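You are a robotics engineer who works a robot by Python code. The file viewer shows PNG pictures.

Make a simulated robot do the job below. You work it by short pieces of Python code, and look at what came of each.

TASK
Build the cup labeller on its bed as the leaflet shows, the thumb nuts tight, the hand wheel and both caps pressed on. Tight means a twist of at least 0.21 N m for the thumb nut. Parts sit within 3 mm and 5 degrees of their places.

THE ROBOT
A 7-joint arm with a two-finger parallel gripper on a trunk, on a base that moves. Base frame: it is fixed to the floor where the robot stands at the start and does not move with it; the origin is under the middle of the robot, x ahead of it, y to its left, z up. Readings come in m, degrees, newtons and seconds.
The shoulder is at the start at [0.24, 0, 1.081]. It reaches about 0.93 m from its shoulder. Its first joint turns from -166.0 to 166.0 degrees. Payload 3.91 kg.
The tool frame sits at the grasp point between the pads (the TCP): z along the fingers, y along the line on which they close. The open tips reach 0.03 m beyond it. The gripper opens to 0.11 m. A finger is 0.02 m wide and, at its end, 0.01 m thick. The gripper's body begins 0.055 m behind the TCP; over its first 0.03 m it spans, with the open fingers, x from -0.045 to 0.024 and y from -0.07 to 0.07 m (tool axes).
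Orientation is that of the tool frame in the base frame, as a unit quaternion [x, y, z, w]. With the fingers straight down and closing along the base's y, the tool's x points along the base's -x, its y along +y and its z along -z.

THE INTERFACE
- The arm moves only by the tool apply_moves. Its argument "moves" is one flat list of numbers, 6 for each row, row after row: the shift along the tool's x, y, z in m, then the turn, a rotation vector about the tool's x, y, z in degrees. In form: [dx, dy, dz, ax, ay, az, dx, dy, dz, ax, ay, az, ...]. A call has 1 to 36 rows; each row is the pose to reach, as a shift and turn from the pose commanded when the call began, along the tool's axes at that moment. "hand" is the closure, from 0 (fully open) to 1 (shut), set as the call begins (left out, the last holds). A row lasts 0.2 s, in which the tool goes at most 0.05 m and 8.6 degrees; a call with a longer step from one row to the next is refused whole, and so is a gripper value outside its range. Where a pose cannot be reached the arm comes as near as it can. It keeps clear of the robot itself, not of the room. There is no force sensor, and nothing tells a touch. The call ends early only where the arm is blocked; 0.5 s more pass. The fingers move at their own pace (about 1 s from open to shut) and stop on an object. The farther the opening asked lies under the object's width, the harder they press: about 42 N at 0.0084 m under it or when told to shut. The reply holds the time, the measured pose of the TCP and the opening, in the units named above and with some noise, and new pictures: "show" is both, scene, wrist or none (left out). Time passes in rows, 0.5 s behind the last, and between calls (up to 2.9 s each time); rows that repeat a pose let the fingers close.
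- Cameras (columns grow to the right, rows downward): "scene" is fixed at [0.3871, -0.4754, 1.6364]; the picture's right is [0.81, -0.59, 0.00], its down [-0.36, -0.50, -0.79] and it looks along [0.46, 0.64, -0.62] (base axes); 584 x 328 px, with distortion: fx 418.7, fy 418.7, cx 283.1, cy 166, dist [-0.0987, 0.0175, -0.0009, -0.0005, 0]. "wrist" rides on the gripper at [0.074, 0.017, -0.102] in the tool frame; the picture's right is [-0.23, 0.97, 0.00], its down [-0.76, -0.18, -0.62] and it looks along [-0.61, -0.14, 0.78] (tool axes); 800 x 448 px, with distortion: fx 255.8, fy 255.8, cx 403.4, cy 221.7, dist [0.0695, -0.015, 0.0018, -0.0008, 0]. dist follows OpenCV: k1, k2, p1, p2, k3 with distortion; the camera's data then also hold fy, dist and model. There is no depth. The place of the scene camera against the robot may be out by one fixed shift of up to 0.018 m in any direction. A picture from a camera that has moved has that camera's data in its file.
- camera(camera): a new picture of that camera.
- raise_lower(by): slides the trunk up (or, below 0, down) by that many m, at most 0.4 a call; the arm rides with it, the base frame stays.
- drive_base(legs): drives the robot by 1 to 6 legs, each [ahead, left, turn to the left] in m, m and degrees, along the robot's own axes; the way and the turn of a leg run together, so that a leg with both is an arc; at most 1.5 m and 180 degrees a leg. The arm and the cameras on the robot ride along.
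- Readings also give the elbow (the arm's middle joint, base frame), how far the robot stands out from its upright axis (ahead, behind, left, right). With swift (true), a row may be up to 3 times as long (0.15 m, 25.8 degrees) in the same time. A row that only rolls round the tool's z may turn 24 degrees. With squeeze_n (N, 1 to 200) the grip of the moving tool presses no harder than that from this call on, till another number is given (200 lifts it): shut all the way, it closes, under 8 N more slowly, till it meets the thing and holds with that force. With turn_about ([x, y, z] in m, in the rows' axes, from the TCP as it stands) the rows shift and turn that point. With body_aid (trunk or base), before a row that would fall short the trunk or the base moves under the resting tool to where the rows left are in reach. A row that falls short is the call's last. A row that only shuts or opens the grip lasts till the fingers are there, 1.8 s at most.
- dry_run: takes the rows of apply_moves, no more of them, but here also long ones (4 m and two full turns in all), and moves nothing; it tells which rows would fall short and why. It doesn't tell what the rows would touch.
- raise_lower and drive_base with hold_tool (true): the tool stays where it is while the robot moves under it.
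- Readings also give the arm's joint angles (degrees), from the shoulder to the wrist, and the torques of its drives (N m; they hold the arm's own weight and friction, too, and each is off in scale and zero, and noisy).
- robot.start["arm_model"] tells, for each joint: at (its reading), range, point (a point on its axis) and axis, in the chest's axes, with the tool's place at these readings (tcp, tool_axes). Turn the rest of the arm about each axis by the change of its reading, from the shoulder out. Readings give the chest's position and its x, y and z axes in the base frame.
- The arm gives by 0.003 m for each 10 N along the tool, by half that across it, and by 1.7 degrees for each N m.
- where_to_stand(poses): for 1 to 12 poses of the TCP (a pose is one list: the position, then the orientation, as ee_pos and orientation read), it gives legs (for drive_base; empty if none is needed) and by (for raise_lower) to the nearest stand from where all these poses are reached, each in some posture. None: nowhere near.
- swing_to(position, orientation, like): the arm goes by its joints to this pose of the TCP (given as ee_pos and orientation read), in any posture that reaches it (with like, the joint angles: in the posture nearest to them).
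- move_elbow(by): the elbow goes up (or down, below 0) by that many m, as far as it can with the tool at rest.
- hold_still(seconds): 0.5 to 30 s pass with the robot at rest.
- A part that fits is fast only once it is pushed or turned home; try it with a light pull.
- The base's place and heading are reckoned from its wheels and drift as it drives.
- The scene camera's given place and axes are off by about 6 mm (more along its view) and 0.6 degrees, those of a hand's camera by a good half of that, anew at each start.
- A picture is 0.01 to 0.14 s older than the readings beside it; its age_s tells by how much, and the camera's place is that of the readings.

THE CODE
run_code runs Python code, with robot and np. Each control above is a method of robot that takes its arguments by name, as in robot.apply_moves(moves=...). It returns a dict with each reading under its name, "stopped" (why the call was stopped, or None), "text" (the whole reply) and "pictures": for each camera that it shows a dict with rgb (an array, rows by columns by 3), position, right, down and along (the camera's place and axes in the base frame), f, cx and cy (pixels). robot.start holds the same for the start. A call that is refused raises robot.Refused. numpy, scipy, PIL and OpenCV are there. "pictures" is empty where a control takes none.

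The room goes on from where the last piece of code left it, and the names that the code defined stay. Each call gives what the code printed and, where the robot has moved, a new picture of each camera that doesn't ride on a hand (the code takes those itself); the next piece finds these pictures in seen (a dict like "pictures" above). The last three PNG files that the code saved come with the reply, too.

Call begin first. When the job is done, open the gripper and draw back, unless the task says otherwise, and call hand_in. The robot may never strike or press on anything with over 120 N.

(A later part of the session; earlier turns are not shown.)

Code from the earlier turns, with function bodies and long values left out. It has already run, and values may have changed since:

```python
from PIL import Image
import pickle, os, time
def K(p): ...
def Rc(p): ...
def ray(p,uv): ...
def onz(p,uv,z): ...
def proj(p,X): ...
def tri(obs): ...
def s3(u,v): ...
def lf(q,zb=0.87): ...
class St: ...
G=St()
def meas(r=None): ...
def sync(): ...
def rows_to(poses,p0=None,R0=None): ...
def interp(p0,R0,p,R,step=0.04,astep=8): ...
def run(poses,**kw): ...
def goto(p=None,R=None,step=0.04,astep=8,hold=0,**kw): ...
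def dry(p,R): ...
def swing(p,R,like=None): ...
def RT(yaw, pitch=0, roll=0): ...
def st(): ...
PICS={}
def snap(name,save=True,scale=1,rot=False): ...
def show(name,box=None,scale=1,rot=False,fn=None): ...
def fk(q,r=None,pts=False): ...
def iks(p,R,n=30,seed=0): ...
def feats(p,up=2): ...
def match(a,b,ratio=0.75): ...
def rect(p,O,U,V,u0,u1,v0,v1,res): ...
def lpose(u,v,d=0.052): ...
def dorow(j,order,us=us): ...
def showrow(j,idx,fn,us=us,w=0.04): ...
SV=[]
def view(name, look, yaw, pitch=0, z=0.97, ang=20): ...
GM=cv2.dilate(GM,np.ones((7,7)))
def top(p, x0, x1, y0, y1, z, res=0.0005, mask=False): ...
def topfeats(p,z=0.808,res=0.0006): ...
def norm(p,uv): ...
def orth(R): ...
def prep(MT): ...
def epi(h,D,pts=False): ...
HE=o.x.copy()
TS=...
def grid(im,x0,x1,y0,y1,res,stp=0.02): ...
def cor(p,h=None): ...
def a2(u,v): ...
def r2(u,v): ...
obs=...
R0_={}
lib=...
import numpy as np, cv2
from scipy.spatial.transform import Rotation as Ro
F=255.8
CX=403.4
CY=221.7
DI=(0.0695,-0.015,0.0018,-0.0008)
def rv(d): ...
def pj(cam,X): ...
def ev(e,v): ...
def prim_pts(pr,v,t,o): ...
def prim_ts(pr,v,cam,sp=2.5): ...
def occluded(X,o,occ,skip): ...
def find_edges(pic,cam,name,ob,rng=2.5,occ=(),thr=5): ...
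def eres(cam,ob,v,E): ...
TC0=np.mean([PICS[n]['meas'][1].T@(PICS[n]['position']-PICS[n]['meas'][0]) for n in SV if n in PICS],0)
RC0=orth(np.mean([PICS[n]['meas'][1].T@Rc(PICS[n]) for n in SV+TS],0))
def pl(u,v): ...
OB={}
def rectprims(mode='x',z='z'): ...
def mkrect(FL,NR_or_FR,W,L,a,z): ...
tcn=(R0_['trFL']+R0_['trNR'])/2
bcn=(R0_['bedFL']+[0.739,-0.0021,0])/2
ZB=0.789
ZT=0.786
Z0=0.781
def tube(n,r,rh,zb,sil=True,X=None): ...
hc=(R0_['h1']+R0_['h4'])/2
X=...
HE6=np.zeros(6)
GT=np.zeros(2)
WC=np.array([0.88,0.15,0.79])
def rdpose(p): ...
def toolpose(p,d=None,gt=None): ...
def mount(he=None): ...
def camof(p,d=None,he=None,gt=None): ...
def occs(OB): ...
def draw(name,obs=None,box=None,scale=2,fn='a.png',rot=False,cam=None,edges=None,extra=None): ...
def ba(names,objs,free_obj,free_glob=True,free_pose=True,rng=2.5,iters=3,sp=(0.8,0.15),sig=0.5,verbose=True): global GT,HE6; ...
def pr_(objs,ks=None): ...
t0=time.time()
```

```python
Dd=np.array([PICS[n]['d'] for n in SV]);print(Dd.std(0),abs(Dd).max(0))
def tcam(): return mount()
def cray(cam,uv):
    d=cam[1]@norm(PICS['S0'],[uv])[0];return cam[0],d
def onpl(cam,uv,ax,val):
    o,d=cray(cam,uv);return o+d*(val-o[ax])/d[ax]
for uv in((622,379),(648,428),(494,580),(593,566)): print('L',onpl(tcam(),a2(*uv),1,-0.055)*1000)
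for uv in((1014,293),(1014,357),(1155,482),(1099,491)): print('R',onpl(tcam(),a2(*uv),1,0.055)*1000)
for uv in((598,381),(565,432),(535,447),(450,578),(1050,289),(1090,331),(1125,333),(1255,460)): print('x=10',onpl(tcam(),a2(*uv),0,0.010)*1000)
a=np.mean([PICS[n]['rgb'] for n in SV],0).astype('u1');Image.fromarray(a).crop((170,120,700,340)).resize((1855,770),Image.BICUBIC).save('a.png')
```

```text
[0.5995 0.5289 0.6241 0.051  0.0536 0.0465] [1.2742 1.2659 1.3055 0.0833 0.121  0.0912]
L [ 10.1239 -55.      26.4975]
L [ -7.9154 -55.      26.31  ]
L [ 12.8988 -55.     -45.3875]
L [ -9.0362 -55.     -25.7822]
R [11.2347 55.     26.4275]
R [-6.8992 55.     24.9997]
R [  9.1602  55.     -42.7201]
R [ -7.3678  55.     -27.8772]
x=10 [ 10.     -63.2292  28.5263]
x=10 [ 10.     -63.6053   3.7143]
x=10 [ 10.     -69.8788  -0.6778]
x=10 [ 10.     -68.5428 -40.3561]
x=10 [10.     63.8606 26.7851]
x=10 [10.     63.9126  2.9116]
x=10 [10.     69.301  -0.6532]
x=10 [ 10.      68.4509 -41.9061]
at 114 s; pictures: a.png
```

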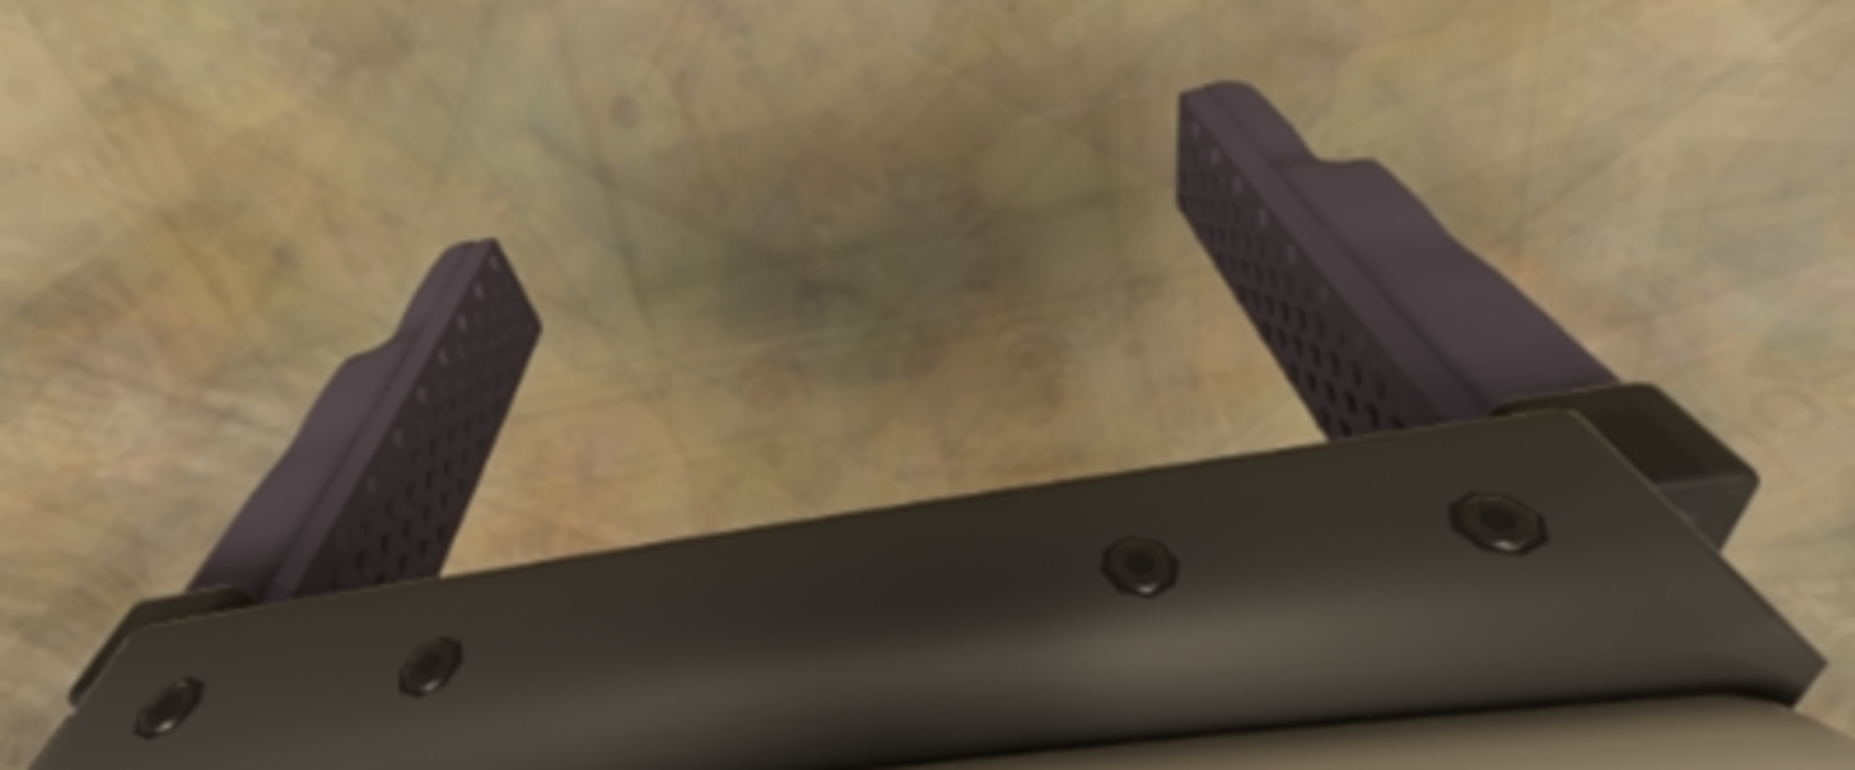

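```python
def grip(w=None,n=None,hand=None,hold=1):
    kw={} if n is None else dict(squeeze_n=n)
    h=hand if hand is not None else float(np.clip(1-w/0.11,0,1))
    r=run([(G.p,G.R)]*hold,hand=h,**kw);return r
goto([0.80,0.1,0.97],RT(150,0));goto([0.80,0.45,0.97],RT(150,0));goto([0.95,0.43,0.95],RT(150,0),hold=1)
for w in(0.11,0.06,0.02):
    grip(w);G.r=robot.hold_still(seconds=0.5);p=snap(f'F{int(w*1000)}',save=False);p['w']=G.r['width'];print(p['w'])
ims=[np.array(Image.fromarray(PICS[n]['rgb']).crop((280,130,540,230)).resize((1560,600),Image.BICUBIC)) for n in('F110','F60','F20')]
for i,n in enumerate('abc'): Image.fromarray(np.clip(255*(ims[i]/255.)**0.7,0,255).astype('u1')).save(n+'.png')
```

```text
0.1099
0.0602
0.0202
at 121 s; pictures: scene, a.png, b.png, c.png
```

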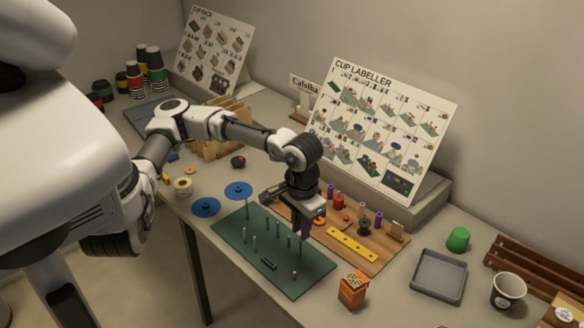

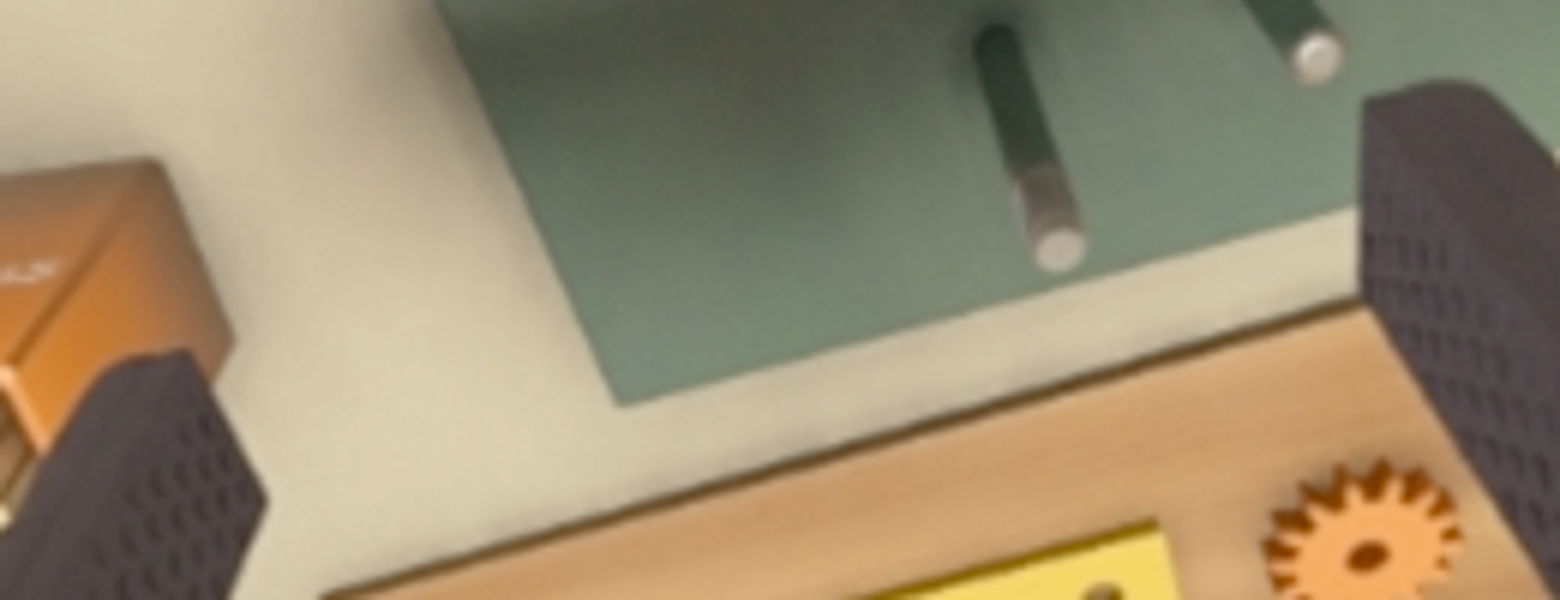

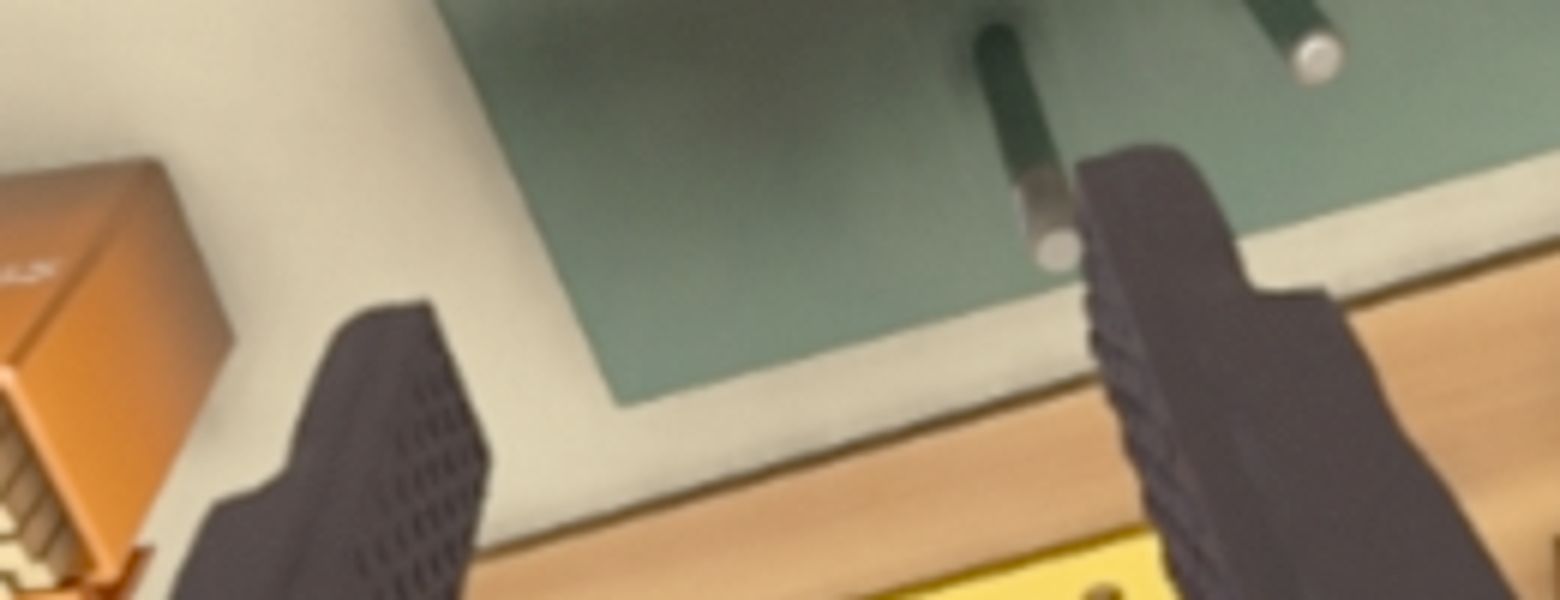

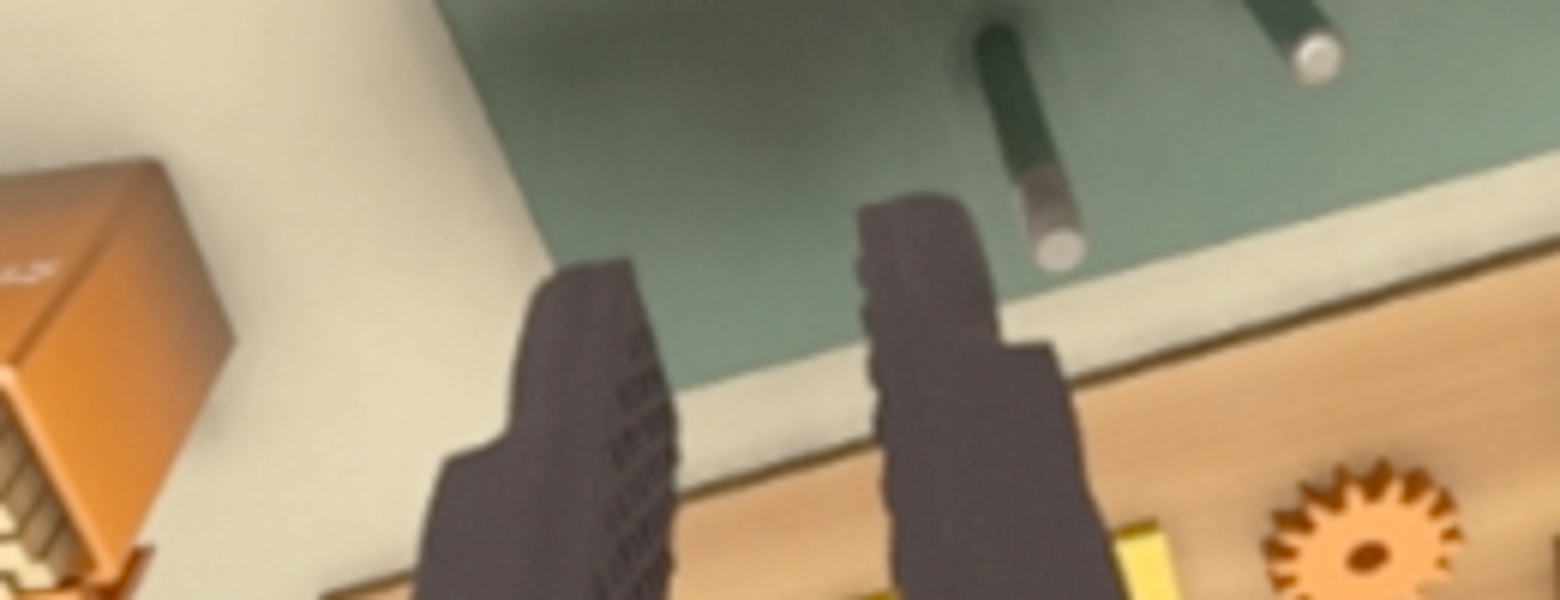

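```python
print(G.r['text']);st();print(G.p)
sync()
print(dry([0.80,0.45,0.97],RT(150,0)))
```

```text
t: 120.6
ee_pos: [0.8107, 0.0641, 0.948]
orientation: [-0.018, 1.0, -0.003, 0.001]
width: 0.0202
joint angles: [-46.6, 89.1, 82.8, 128.0, -93.7, -96.0, -76.2]
joint torques: [1.31, 15.33, -9.64, -0.05, 0.05, -0.17, 0.07]
elbow: [0.6797, 0.3997, 1.1112]
trunk travel left (down, up): [-0.626, 0.057]
robot x, y, heading: [0.2025, 0.0981, 7.2]
stands out: [0.647, 0.34, 0.34, 0.34]
chest position: [0.3384, 0.1182, 1.1135]
chest axes: [[0.992, 0.1264, 0.0], [-0.1264, 0.992, 0.0], [0.0, 0.0, 1.0]]
t 120.6 pos [0.8107 0.0641 0.948 ] err [-139.3 -365.9   -2. ] aerr [-0.37 -0.02 32.06] w 0.0202 
 q [-46.6, 89.1, 82.8, 128.0, -93.7, -96.0, -76.2] tq [1.31, 15.33, -9.64, -0.05, 0.05, -0.17, 0.07] elbow [0.6797, 0.3997, 1.1112]
[0.95 0.43 0.95]
every row is in reach
at 121 s; pictures: scene
```

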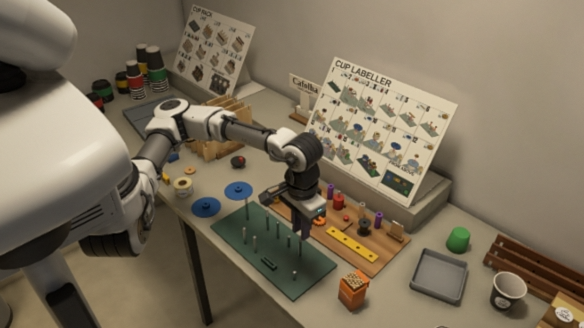

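```python
for n in SV[14:]+['F110']:
    p=PICS[n];print(n,p['cmd'][0],p['meas'][0],np.degrees(Ro.from_matrix(p['meas'][1]@p['cmd'][1].T).as_rotvec()).round(1))
_am=robot.apply_moves
def run(poses,tol=0.006,**kw):
    for i in range(0,len(poses),36):
        ch=poses[i:i+36]
        r=robot.apply_moves(moves=rows_to(ch),**kw); G.r=r
        G.p,G.R=np.array(ch[-1][0]),ch[-1][1]
        p_,R_=meas();ea=np.degrees(Ro.from_matrix(R_@G.R.T).magnitude())
        extra=[l for l in r['text'].split('\n') if l.split(':')[0] not in KNOWN]
        if extra: print('REPLY',extra)
        if r['stopped'] or np.linalg.norm(p_-G.p)>tol or ea>3:
            print('OFF',r['stopped'],(p_-G.p)*1000,ea,r['joint angles'],r['joint torques']); sync(); raise RuntimeError('move ended off its aim')
    return r
KNOWN=[l.split(':')[0] for l in G.r['text'].split('\n')]
goto([0.80,0.1,0.97],RT(170,0));st()
```

```text
S14 [0.7801 0.1219 0.96  ] [0.7813 0.1232 0.9597] [0.1 0.1 0.3]
S15 [0.95   0.1513 0.96  ] [0.9504 0.152  0.9581] [0.1 0.  0.1]
S16 [0.8117 0.1511 0.93  ] [0.81   0.1528 0.9306] [-0.   0.2 -0. ]
S17 [0.7988 0.2701 0.94  ] [0.7994 0.2721 0.9397] [-0.2  0.1 -0. ]
S18 [0.7869 0.4309 0.95  ] [0.7862 0.4301 0.9489] [-0.2  0.1 -0. ]
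S19 [0.7957 0.4522 0.95  ] [0.7957 0.4518 0.9514] [-0.   0.2  0.1]
S20 [0.8779 0.4527 0.95  ] [0.8774 0.4538 0.9492] [0.  0.3 0.2]
S21 [0.9417 0.2811 0.93  ] [0.9422 0.2843 0.9303] [-0.  -0.  -0.1]
S22 [0.9907 0.0294 0.93  ] [0.9925 0.0293 0.9299] [-0.1  0.2 -0.2]
S23 [ 1.0832 -0.0676  0.97  ] [ 1.0835 -0.0655  0.9698] [-0.   0.1 -0.2]
S24 [ 1.1114 -0.114   0.97  ] [ 1.0913 -0.0812  0.97  ] [-0.2 -0.1 32. ]
S25 [0.8332 0.0426 0.94  ] [ 0.7716 -0.0985  0.9387] [-0.  -0.4 32.1]
F110 [0.95 0.43 0.95] [0.8107 0.0642 0.948 ] [-0.4 -0.  32.1]
REPLY ["joints allow a turn about the tool's z of: [230.0, -110.0]"]
t 121.6 pos [0.7996 0.0994 0.9693] err [-0.4 -0.6 -0.7] aerr [ 0.22 -0.13 -0.21] w 0.0202 
 q [-52.4, 89.5, 78.9, 130.1, -96.6, -99.0, -60.7] tq [1.64, 15.6, -9.1, -0.75, 0.03, -0.28, 0.04] elbow [0.6522, 0.423, 1.1164]
at 122 s; pictures: scene
```

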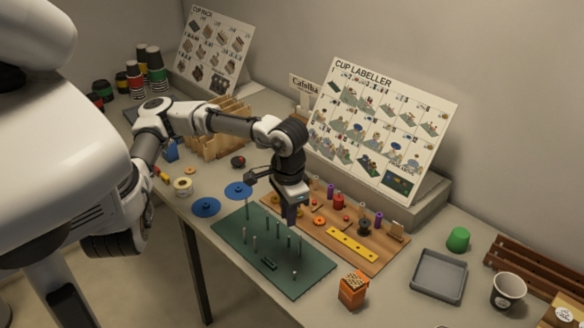

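```python
KNOWN.append("joints allow a turn about the tool's z of")
def c6(u,v): return ((u+.5)/6-.5+280,(v+.5)/6-.5+130)
def trif(L,s):
    A=np.zeros((3,3));b=np.zeros(3)
    for w,uv in L:
        o,d=cray(tcam(),c6(*uv));o=o-[0,s*w/2,0];M=np.eye(3)-np.outer(d,d);A+=M;b+=M@o
    return np.linalg.solve(A,b)*1000
ws=(.1099,.0602,.0202)
print(trif(zip(ws,[(190,349),(429,302),(630,259)]),-1),trif(zip(ws,[(269,503),(492,462),(680,425)]),-1),trif(zip(ws,[(1361,100),(1076,163),(859,209)]),1))
BM=np.zeros((448,800),np.uint8)
cv2.fillPoly(BM,[np.array([(100,448),(155,372),(185,315),(205,296),(620,234),(648,228),(676,258),(670,280),(695,308),(692,322),(720,340),(800,420),(800,448)])],255)
def gmask(w):
    m=BM.copy();cam=tcam()
    for s in(-1,1):
        for (z0,z1,th,hx) in((0.0,0.029,0.0105,0.0105),(-0.045,0.004,0.016,0.0115),(-0.06,-0.04,0.024,0.014)):
            X=np.array([[x+0.001,s*(w/2+y),z] for x in(-hx,hx) for y in(0,th) for z in(z0,z1)])
            cv2.fillConvexPoly(m,cv2.convexHull(pj(cam,X).round().astype('i4')),255)
    return cv2.dilate(m,np.ones((5,5)))
im=PICS['F60']['rgb'].copy();m=gmask(0.0602);im[cv2.Canny(m,50,100)>0]=(0,255,255);Image.fromarray(im).resize((1600,896)).save('a.png')
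```

```text
[ 9.5784 -0.8951 29.2688] [-9.3191 -0.8966 28.6394] [ 9.371   1.0582 30.2066]
at 122 s; pictures: a.png
```

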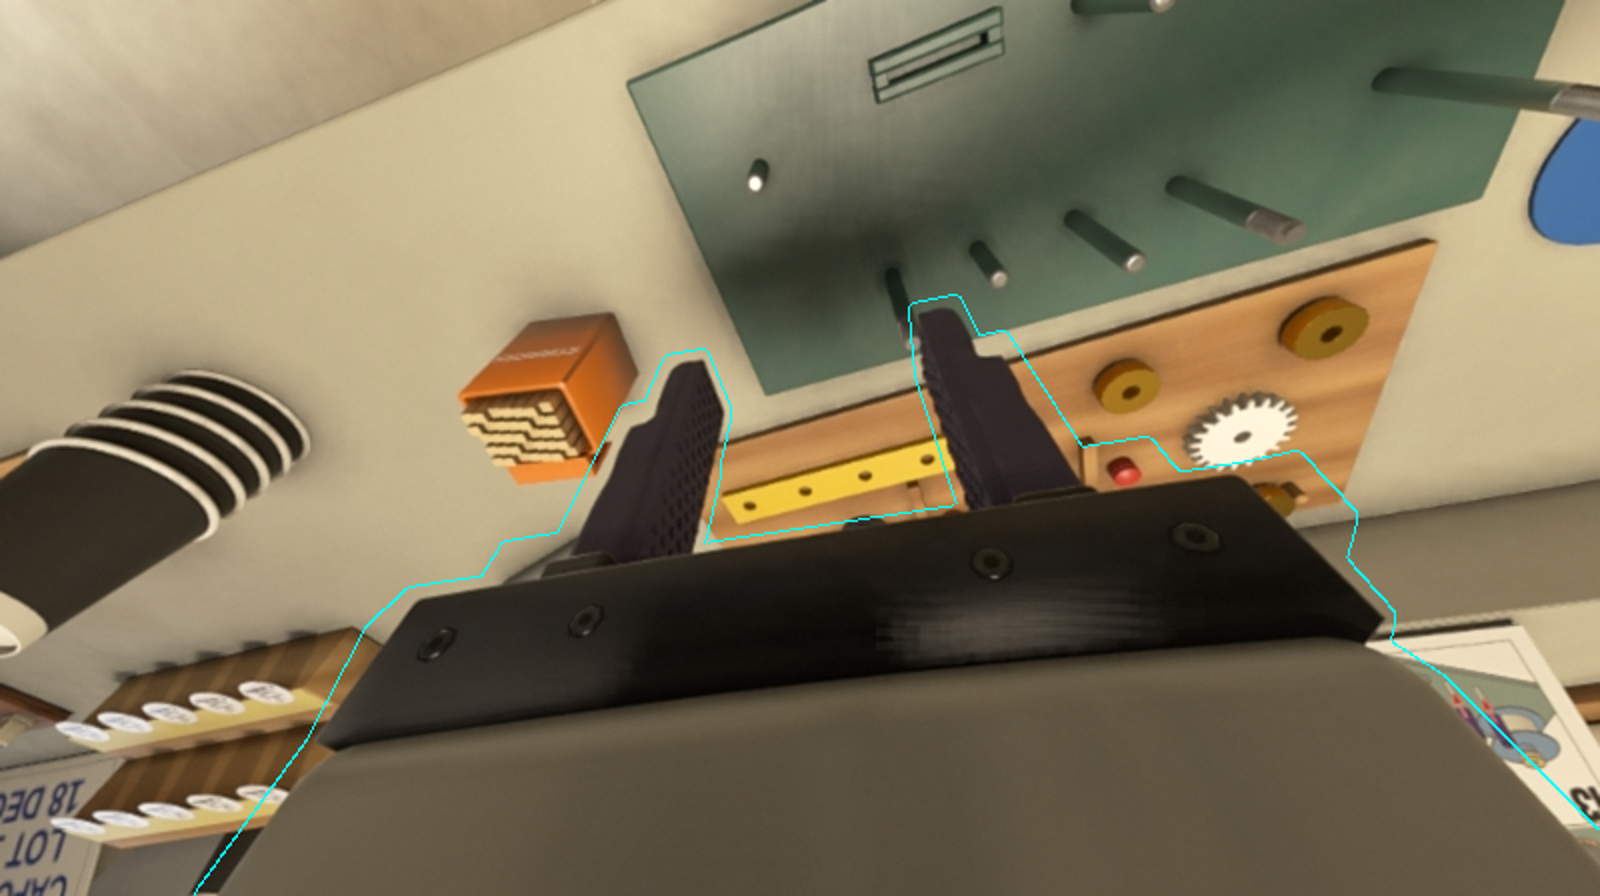

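```python
G.n=0;G.held=None
del OB['slot']
def look(name=None,objs=None,rngs=(3,1.8),v=False):
    G.n+=1;name=name or f'v{G.n}';p=snap(name,save=False);p['w']=G.r['width'];m=gmask(p['w']);p['mask0']=m.copy()
    if G.held is not None:
        for X in G.held['hull']: cv2.fillConvexPoly(m,cv2.convexHull(pj(tcam(),X).round().astype('i4')),255)
    p['mask']=m;p['d']=np.zeros(6);G.last=name
    for rng in rngs: rs=ba([name],objs or OB,[],free_glob=False,rng=rng,iters=2,verbose=False,sp=(0.8,0.08))
    a=np.concatenate(list(rs.values()));p['q']=(len(a),float(np.median(abs(a)).round(2)),G.psd[name][:3].round(2))
    G.tp,G.tR=toolpose(p)
    if v: print(name,p['q'],p['d'].round(2))
    return G.tp,G.tR
def servo(p,R,off=(0,0,0),tol=0.3,ztol=0.6,n=7,v=True,gain=0.9):
    # bring the tool-frame point off to the map point p
    p=np.array(p,float);off=np.array(off,float)
    for i in range(n):
        a,Ra=look();e=(p-(a+Ra@off))*1000;er=Ro.from_matrix(R@Ra.T).as_rotvec()
        ok=np.hypot(*e[:2])<tol and abs(e[2])<ztol and np.degrees(np.linalg.norm(er))<0.5
        if v and(ok or i==n-1 or v>1): print(' servo',i,e.round(2),np.degrees(er).round(2),PICS[G.last]['q'])
        if ok or i==n-1: return e
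        if np.linalg.norm(e)>8: raise RuntimeError(f'servo error large {e}')
        Rn=G.R if np.degrees(np.linalg.norm(er))<0.3 else Ro.from_rotvec(er*0.8).as_matrix()@G.R
        goto(G.p+gain*e/1000+(G.R-Rn)@off,Rn,hold=1)
def xy(n): v=OB[n]['v'];return np.array([v['x'],v['y']])
def P3(n,z): return np.r_[xy(n),z]
ZB=0.7906;ZT=0.7874;Z0=0.7793;TIP=0.0295;YB=np.degrees(OB['bed']['v']['a']);print(YB)
goto(P3('orange',0.94),RT(97,0));grip(0.054)
goto(P3('orange',0.87));servo(P3('orange',0.87),RT(97,0),v=2)
draw(G.last);
```

```text
6.854476601737392
 servo 0 [2.42 0.37 1.39] [-0.61 -0.01  0.08] (747, 0.22, array([0.07, 0.05, 0.08]))
 servo 1 [ 0.04 -0.11 -0.48] [0.   0.12 0.12] (774, 0.16, array([0.07, 0.04, 0.06]))
at 126 s; pictures: scene, a.png
```

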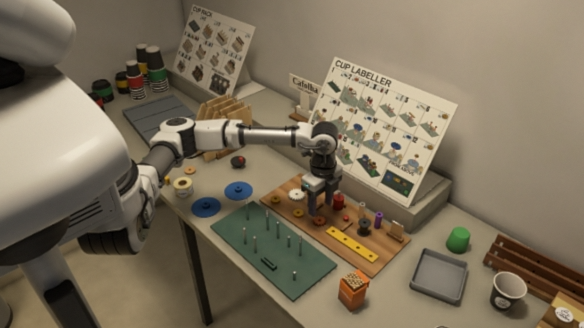

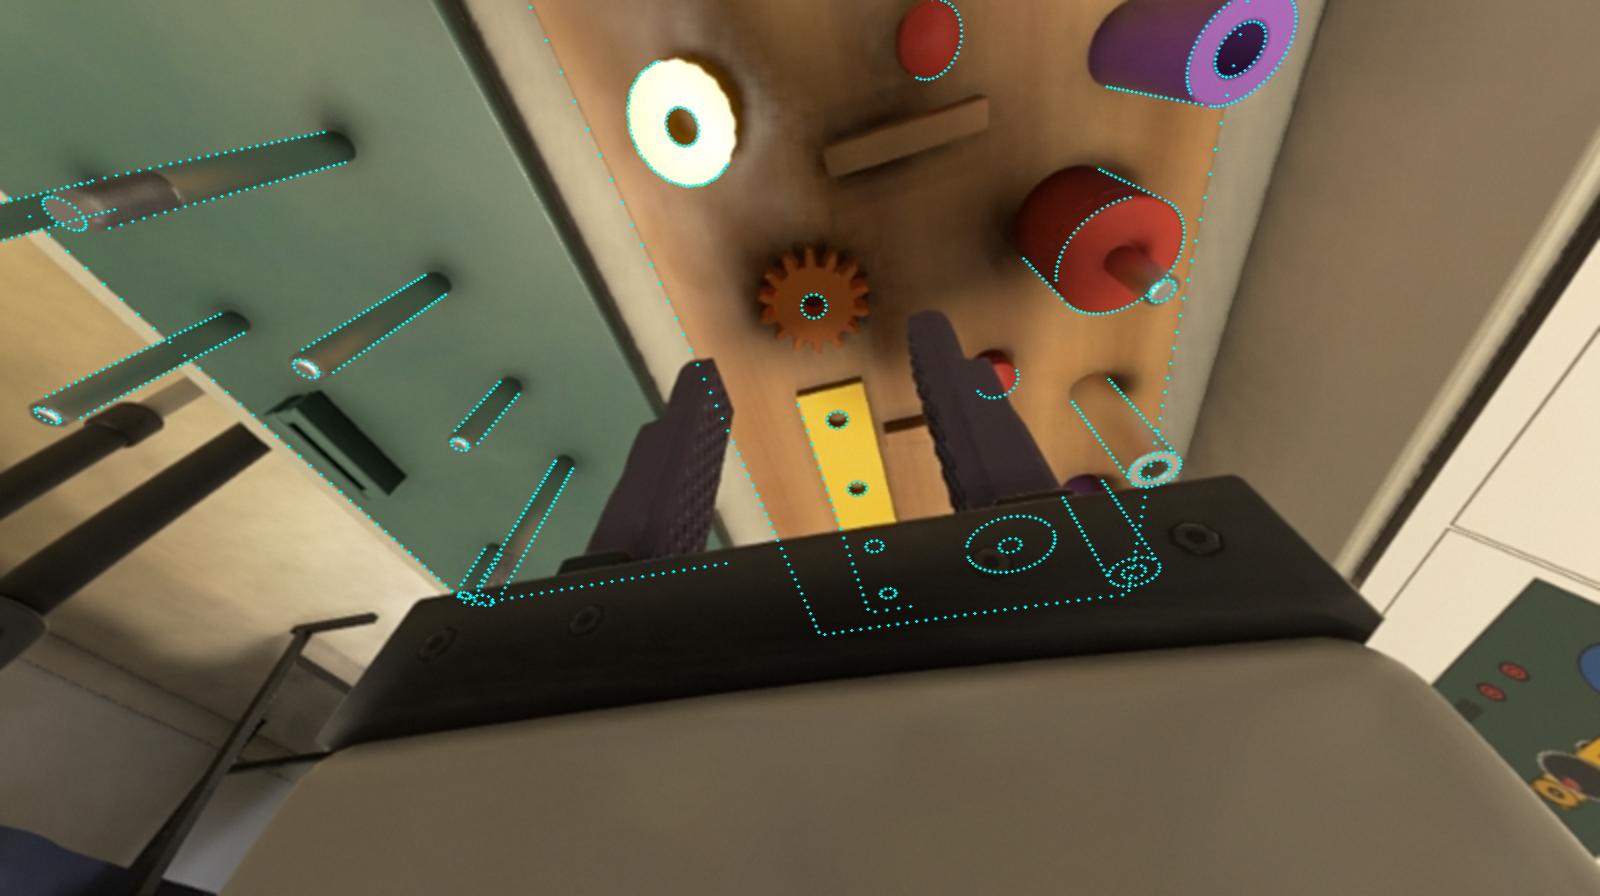

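```python
def samp(name,X,cam=None):
    p=PICS[name];u=pj(cam or camof(p),X).astype('f4');return cv2.remap(p['rgb'],u[...,0],u[...,1],cv2.INTER_CUBIC)
def plan(name,c,z,half=0.04,res=0.00015):
    h=np.broadcast_to(half,2);xs=np.arange(h[0],-h[0],-res);ys=np.arange(h[1],-h[1],-res);yy,xx=np.meshgrid(ys,xs)
    return samp(name,np.stack([c[0]+xx,c[1]+yy,np.full(xx.shape,z)],-1))
def teeth(name,c,z,r,N=None,cam=None,sel=None):
    th=np.arange(720)*np.pi/360;rr=np.array(r)[:,None]
    X=np.stack([c[0]+rr*np.cos(th),c[1]+rr*np.sin(th),np.full((len(r),720),z)],-1)
    I=samp(name,X,cam).astype(float).mean(0);ref=samp(name,(X-[c[0],c[1],0])*[.7,.7,1]+[c[0],c[1],0],cam).astype(float).mean(0)
    s=-np.linalg.norm(I-np.median(ref,0),axis=1);w=np.ones(720) if sel is None else sel(th)*1.;s=(s-np.average(s,weights=w))*w
    Fq=np.array([(s*np.exp(1j*n*th)).sum() for n in range(40)]);n=N or 8+abs(Fq[8:]).argmax()
    return n,np.degrees(np.angle(Fq[n])/n)%(360/n),abs(Fq[n])/w.sum()
for n in('S11','S21','S12','S8','S15'):
    print(n,teeth(n,xy('orange'),0.7975,[0.017,0.018]),teeth(n,xy('white'),0.7975,[0.025,0.026]))
Image.fromarray(np.hstack([plan('S11',xy('orange'),0.7975,0.035,0.0001),plan('S21',xy('white'),0.7975,0.035,0.0001)])).save('a.png')
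bx=(0.86,1.14,-0.08,0.40)
Image.fromarray(grid(np.median([plan(n,(1.0,0.16),0.797,(0.14,0.24),0.0003) for n in('S11',)],0).astype('u1'),*bx,0.0003)).save('b.png')
```

```text
S11 (np.int64(14), np.float64(11.919489270265956), np.float64(13.98225440330402)) (np.int64(20), np.float64(5.64248570908769), np.float64(32.84901317227532))
S21 (np.int64(14), np.float64(12.415067935949425), np.float64(28.23642098818497)) (np.int64(20), np.float64(5.732846699445373), np.float64(29.618417227173175))
S12 (np.int64(14), np.float64(11.64007294963463), np.float64(14.4147057290936)) (np.int64(20), np.float64(5.636527505985115), np.float64(43.990249543260745))
S8 (np.int64(14), np.float64(12.255962810928565), np.float64(20.210588578323804)) (np.int64(20), np.float64(14.272207335693114), np.float64(15.963263625823451))
S15 (np.int64(14), np.float64(11.68476295294035), np.float64(14.874583945802048)) (np.int64(20), np.float64(15.232008906851112), np.float64(5.841973752786733))
at 126 s; pictures: a.png, b.png
```

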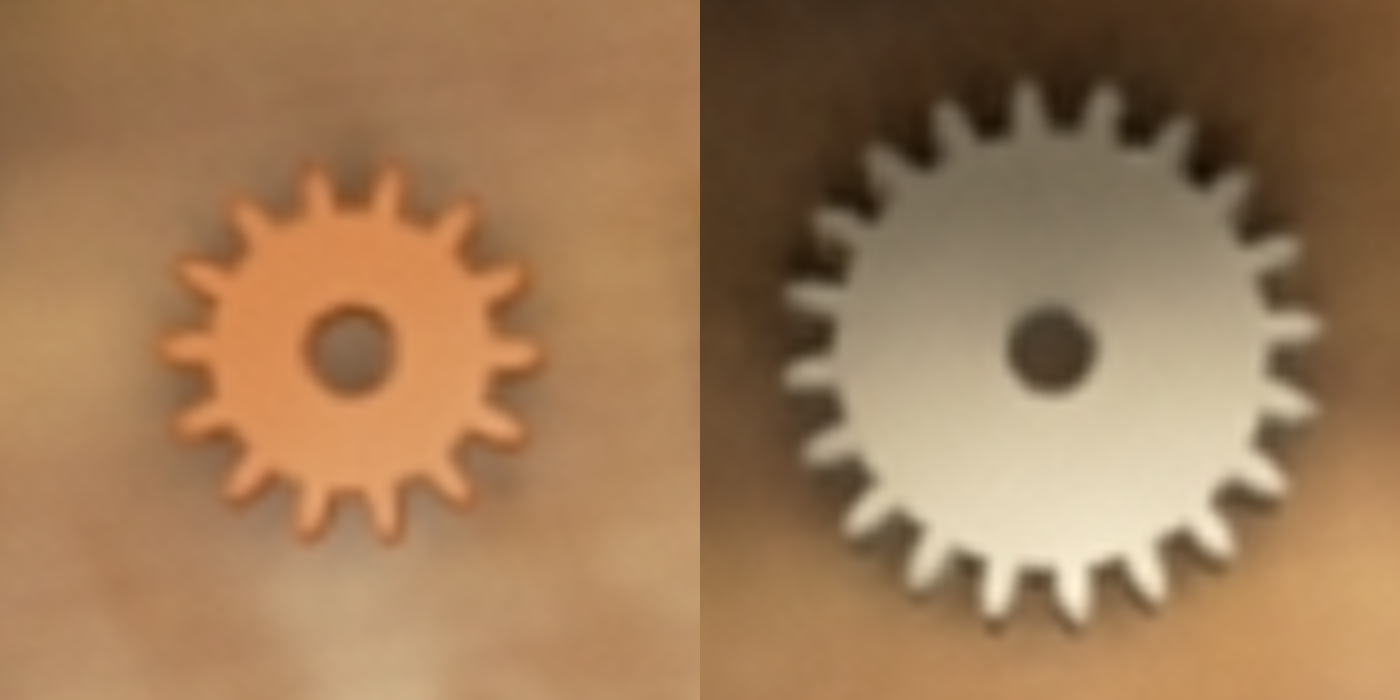

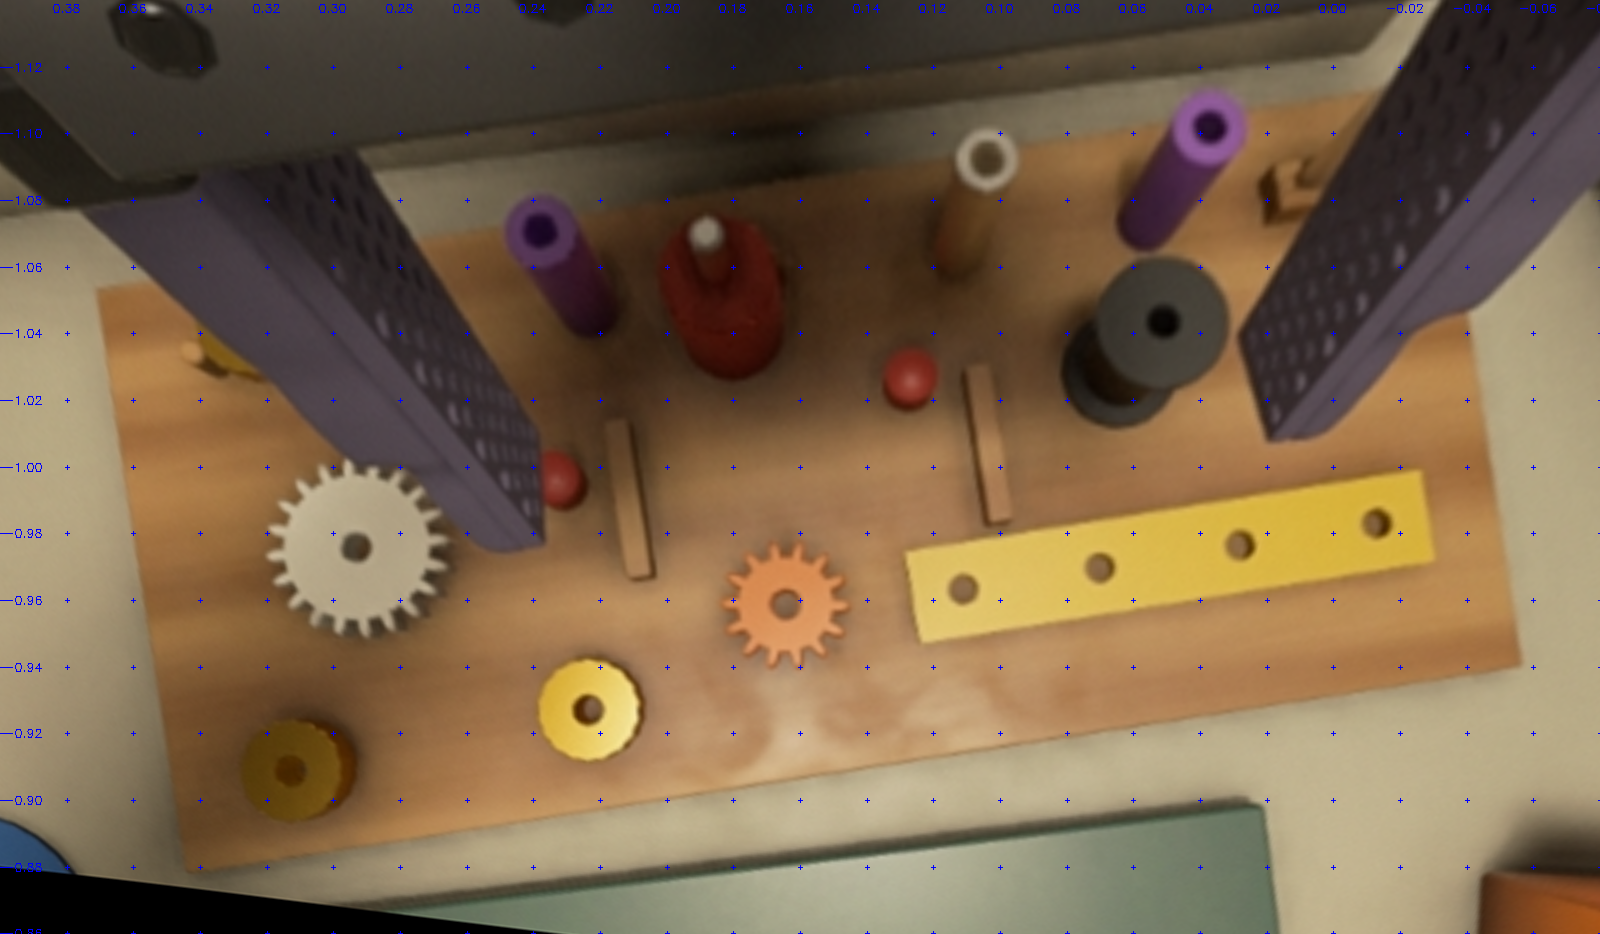

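```python
import copy
FL=np.diag([1.,-1,-1])
def hcam(): t,R=mount();return FL@t,FL@R
def cylhull(x,y,r,z0,z1):
    t=np.arange(24)*np.pi/12;return np.array([[x+r*np.cos(a),y+r*np.sin(a),z] for a in t for z in(z0,z1)])@FL
def fit1(name,ob,cam,free,rngs=(4,2.5,1.5),prior=None,mask=None,occ=()):
    p=PICS[name];q=dict(rgb=p['rgb'],mask=p['mask0'] if mask is None else mask);v=ob['v'];v0=dict(v)
    for rng in rngs:
        e=find_edges(q,cam,'_',ob,rng,occ)
        if not e: return None
        w=np.concatenate([x[4] for x in e])
        for it in range(3):
            r0=eres(cam,ob,v,e);J=np.array([(eres(cam,ob,{**v,k:v[k]+1e-5},e)-r0)/0.01 for k in free]).T
            W=w/(1+(r0/(0.5*max(1,rng/3)))**2)/0.75;s=np.array([(prior or {}).get(k,5.) for k in free])
            H=J.T@(J*W[:,None])+np.diag(1/s**2);dx=-np.linalg.solve(H,J.T@(W*r0)+np.array([v[k]-v0[k] for k in free])*1000/s**2)
            for k,d in zip(free,dx): v[k]+=d/1000
    return len(r0),float(np.median(abs(r0)).round(2)),np.sqrt(np.diag(np.linalg.inv(H))).round(2)
ZK=('z','zs','zh','zb','zk')
def approach(c,yaw,ztop,ztip,w,zc=None):
    R=RT(yaw,0);zc=zc or max(G.p[2],0.93)
    if G.p[2]<zc: goto([G.p[0],G.p[1],zc])
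    if abs(G.r['width']-w)>0.002: grip(w,n=200)
    goto(np.r_[c,zc],R);goto(np.r_[c,ztop+TIP+0.008]);servo(np.r_[c,ztop+TIP+0.008],R,tol=0.6,ztol=1)
def descend(c,yaw,ztip):
    R=RT(yaw,0);t=np.r_[c,ztip+TIP]
    goto(G.p+(t+[0,0,0.0012]-G.tp),step=0.01,hold=1);servo(t,R,tol=0.4,ztol=0.5)
def take(n,sq,hulls,zb,ob=None):
    # close on part n; hulls: (r,z0,z1) in map heights; zb: height of its underside
    grip(hand=1,n=sq,hold=2);G.r=robot.hold_still(seconds=0.5)
    o=OB.pop(n) if n in OB else None;o=ob or o;G.gone=o
    a0,R0=G.tp,G.tR;H=R0@FL;v=dict(o['v']);c=H.T@(np.array([v['x'],v['y'],v['z']])-a0);dz=c[2]-v['z']
    for k in ZK:
        if k in v: v[k]+=dz
    v['x'],v['y']=c[0],c[1]
    if 'a' in v: v['a']-=np.arctan2(H[1,0],H[0,0])
    G.held=dict(n=n,ob=dict(o,v=v),hull=[cylhull(c[0],0,r+0.001,z0+dz,z1+dz) for r,z0,z1 in hulls],dz=dz,zb=zb+dz,hulls=hulls)
    a,R=look();print('closed w',G.r['width'],'tool moved',((a-a0)*1000).round(2),'expected in hand',(c*1000).round(2))
def inhand(free=('x','y'),keep=True,prior=None,**kw):
    o=G.held['ob'] if keep else dict(G.held['ob'],v=dict(G.held['ob']['v']))
    for k in free: o['v'].setdefault(k,0.)
    q=fit1(G.last,o,hcam(),free,prior=prior,**kw);print(' inhand',' '.join(f"{k}={o['v'][k]*1000:.2f}" for k in free),q);return o
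def hdraw(box=(320,110,500,260),scale=5,fn='a.png',o=None,world=True,extra=None,gam=0.75):
    cam=camof(PICS[G.last]);ex=list(extra or [])
    if G.held:
        o=o or G.held['ob'];hc=hcam()
        for pr in o['prims']:
            t=prim_ts(pr,o['v'],hc)
            if len(t): ex.append(((255,255,0),pj(hc,prim_pts(pr,o['v'],t,hc[0]))))
    im=draw(G.last,OB if world else {},box,scale,None,extra=ex);im=(255*(im/255.)**gam).astype('u1')
    if fn: Image.fromarray(im).save(fn)
    return im
def up(dz,step=0.01): goto(G.p+[0,0,dz],step=step,hold=1)
c=xy('orange')
approach(c,89.1,0.7975,None,0.054,zc=0.87);descend(c,89.1,ZT+0.0015);i0=hdraw(fn=None)
take('orange',20,[(0.0205,ZT,0.7975)],ZT);inhand(keep=False);i1=hdraw(fn=None)
up(0.02);look();inhand();i2=hdraw(fn=None);st()
Image.fromarray(np.hstack([i0,i2])).save('a.png')
```

```text
servo 1 [ 0.06 -0.39  0.44] [ 0.16  0.11 -0.03] (634, 0.2, array([0.05, 0.03, 0.06]))
 servo 6 [-0.36  0.57  0.43] [0.04 0.07 0.02] (576, 0.32, array([0.05, 0.03, 0.06]))
closed w 0.0378 tool moved [-0.18 -0.02 -0.06] expected in hand [  0.57   0.39 -20.48]
 inhand x=0.58 y=-0.06 (18, 0.16, array([0.22, 0.26]))
 inhand x=0.65 y=0.18 (18, 0.27, array([0.32, 0.33]))
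t 135.2 pos [0.9592 0.1637 0.8386] err [-0.9189 -0.7488 -0.0579] aerr [0.48 0.12 0.04] w 0.0378 
 q [-46.1, 79.0, 91.2, 97.7, -79.0, -90.3, 46.4] tq [1.52, 18.87, -10.71, 1.62, 0.05, -0.2, 0.1] elbow [0.6761, 0.3909, 1.0461]
at 135 s; pictures: scene, a.png
```

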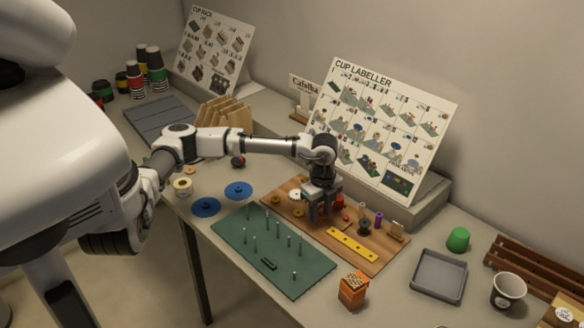

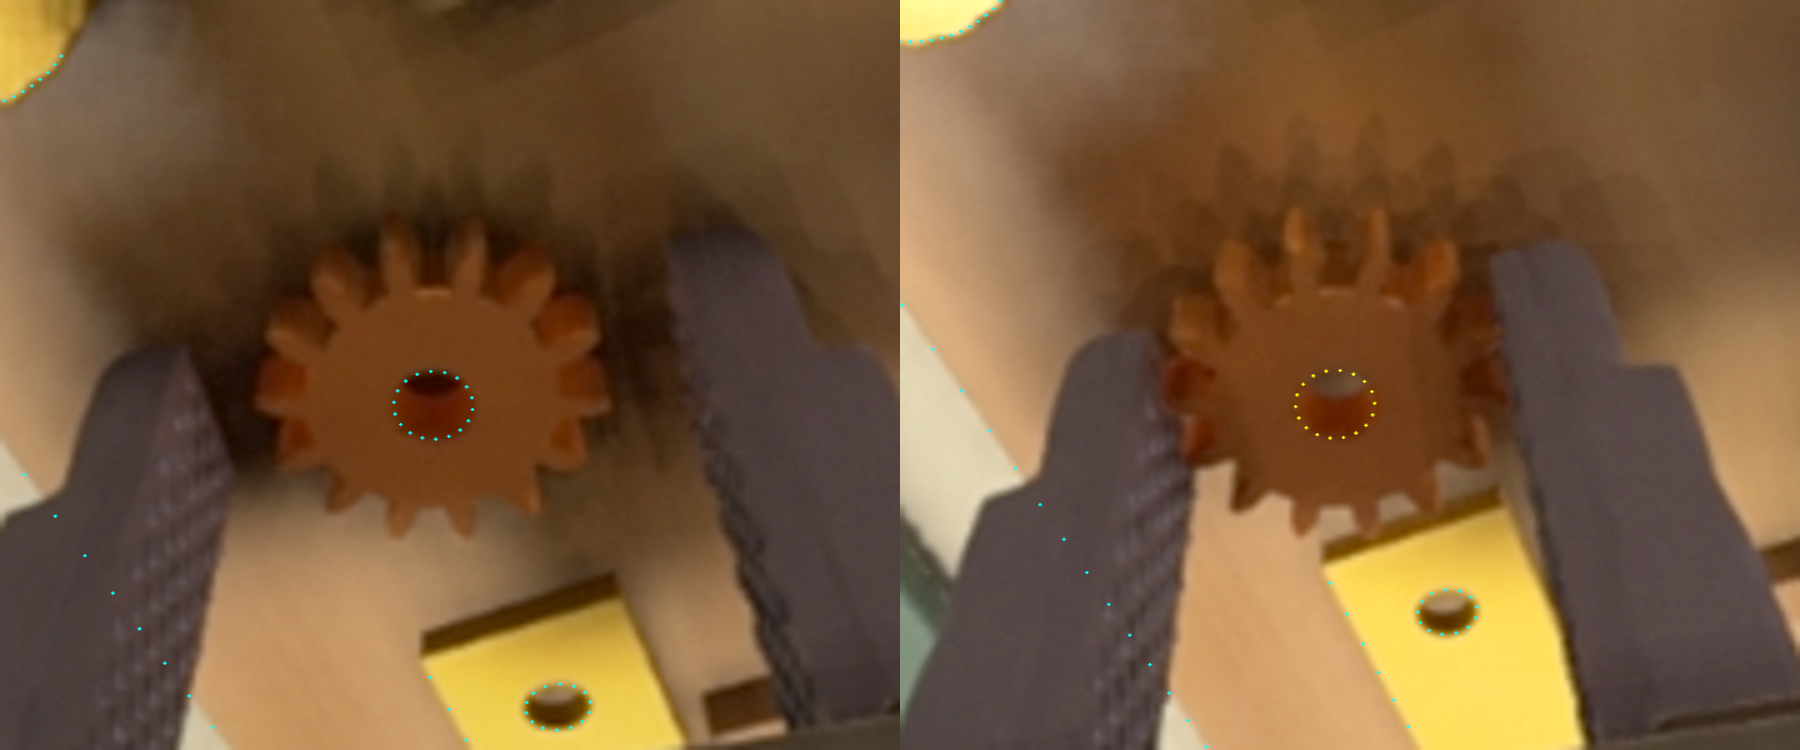

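```python
def hoff():
    v=G.held['ob']['v'];dz=G.held['zb']-v['z'];return FL@np.array([v['x']+v.get('tx',0)*dz,v['y']+v.get('ty',0)*dz,G.held['zb']])
def carry(c,yaw,ztop,zc=0.90,gap=0.003,tol=0.3,v=True,R=None):
    off=hoff();R=RT(yaw,0) if R is None else R;zt=zc+off[2]
    if G.p[2]<zt: goto([G.p[0],G.p[1],zt],step=0.03)
    t=np.r_[c,ztop+gap]-R@off
    goto([t[0],t[1],max(zt,G.p[2])],R);goto(t+[0,0,0.004],step=0.02,hold=1)
    return servo(np.r_[c,ztop+gap],R,off,tol=tol,ztol=1,v=v)
carry(xy('pinO'),96.85,OB['pinO']['v']['z'],v=2);inhand(keep=False);hdraw();draw(G.last,fn='b.png');st()
```

```text
servo 0 [ 0.98  0.51 -1.64] [-0.5  -0.08 -0.1 ] (641, 0.15, array([0.08, 0.07, 0.11]))
 servo 1 [ 0.59 -0.58 -0.63] [ 0.22  0.04 -0.11] (650, 0.17, array([0.08, 0.07, 0.11]))
 servo 2 [-1.29  0.88 -0.68] [ 0.2   0.04 -0.1 ] (644, 0.17, array([0.08, 0.07, 0.1 ]))
 servo 3 [-0.21 -0.04 -0.8 ] [ 0.21  0.06 -0.1 ] (648, 0.16, array([0.08, 0.07, 0.1 ]))
 inhand x=0.55 y=-0.08 (18, 0.14, array([0.2, 0.2]))
t 140.2 pos [0.828  0.183  0.8865] err [-0.4653 -0.7367 -0.1396] aerr [0.08 0.04 0.2 ] w 0.0378 
 q [-63.6, 80.1, 89.7, 125.2, -82.1, -95.7, 29.1] tq [0.87, 15.16, -9.75, 1.66, 0.07, -0.24, 0.12] elbow [0.5899, 0.4533, 1.0587]
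at 140 s; pictures: scene, a.png, b.png
```

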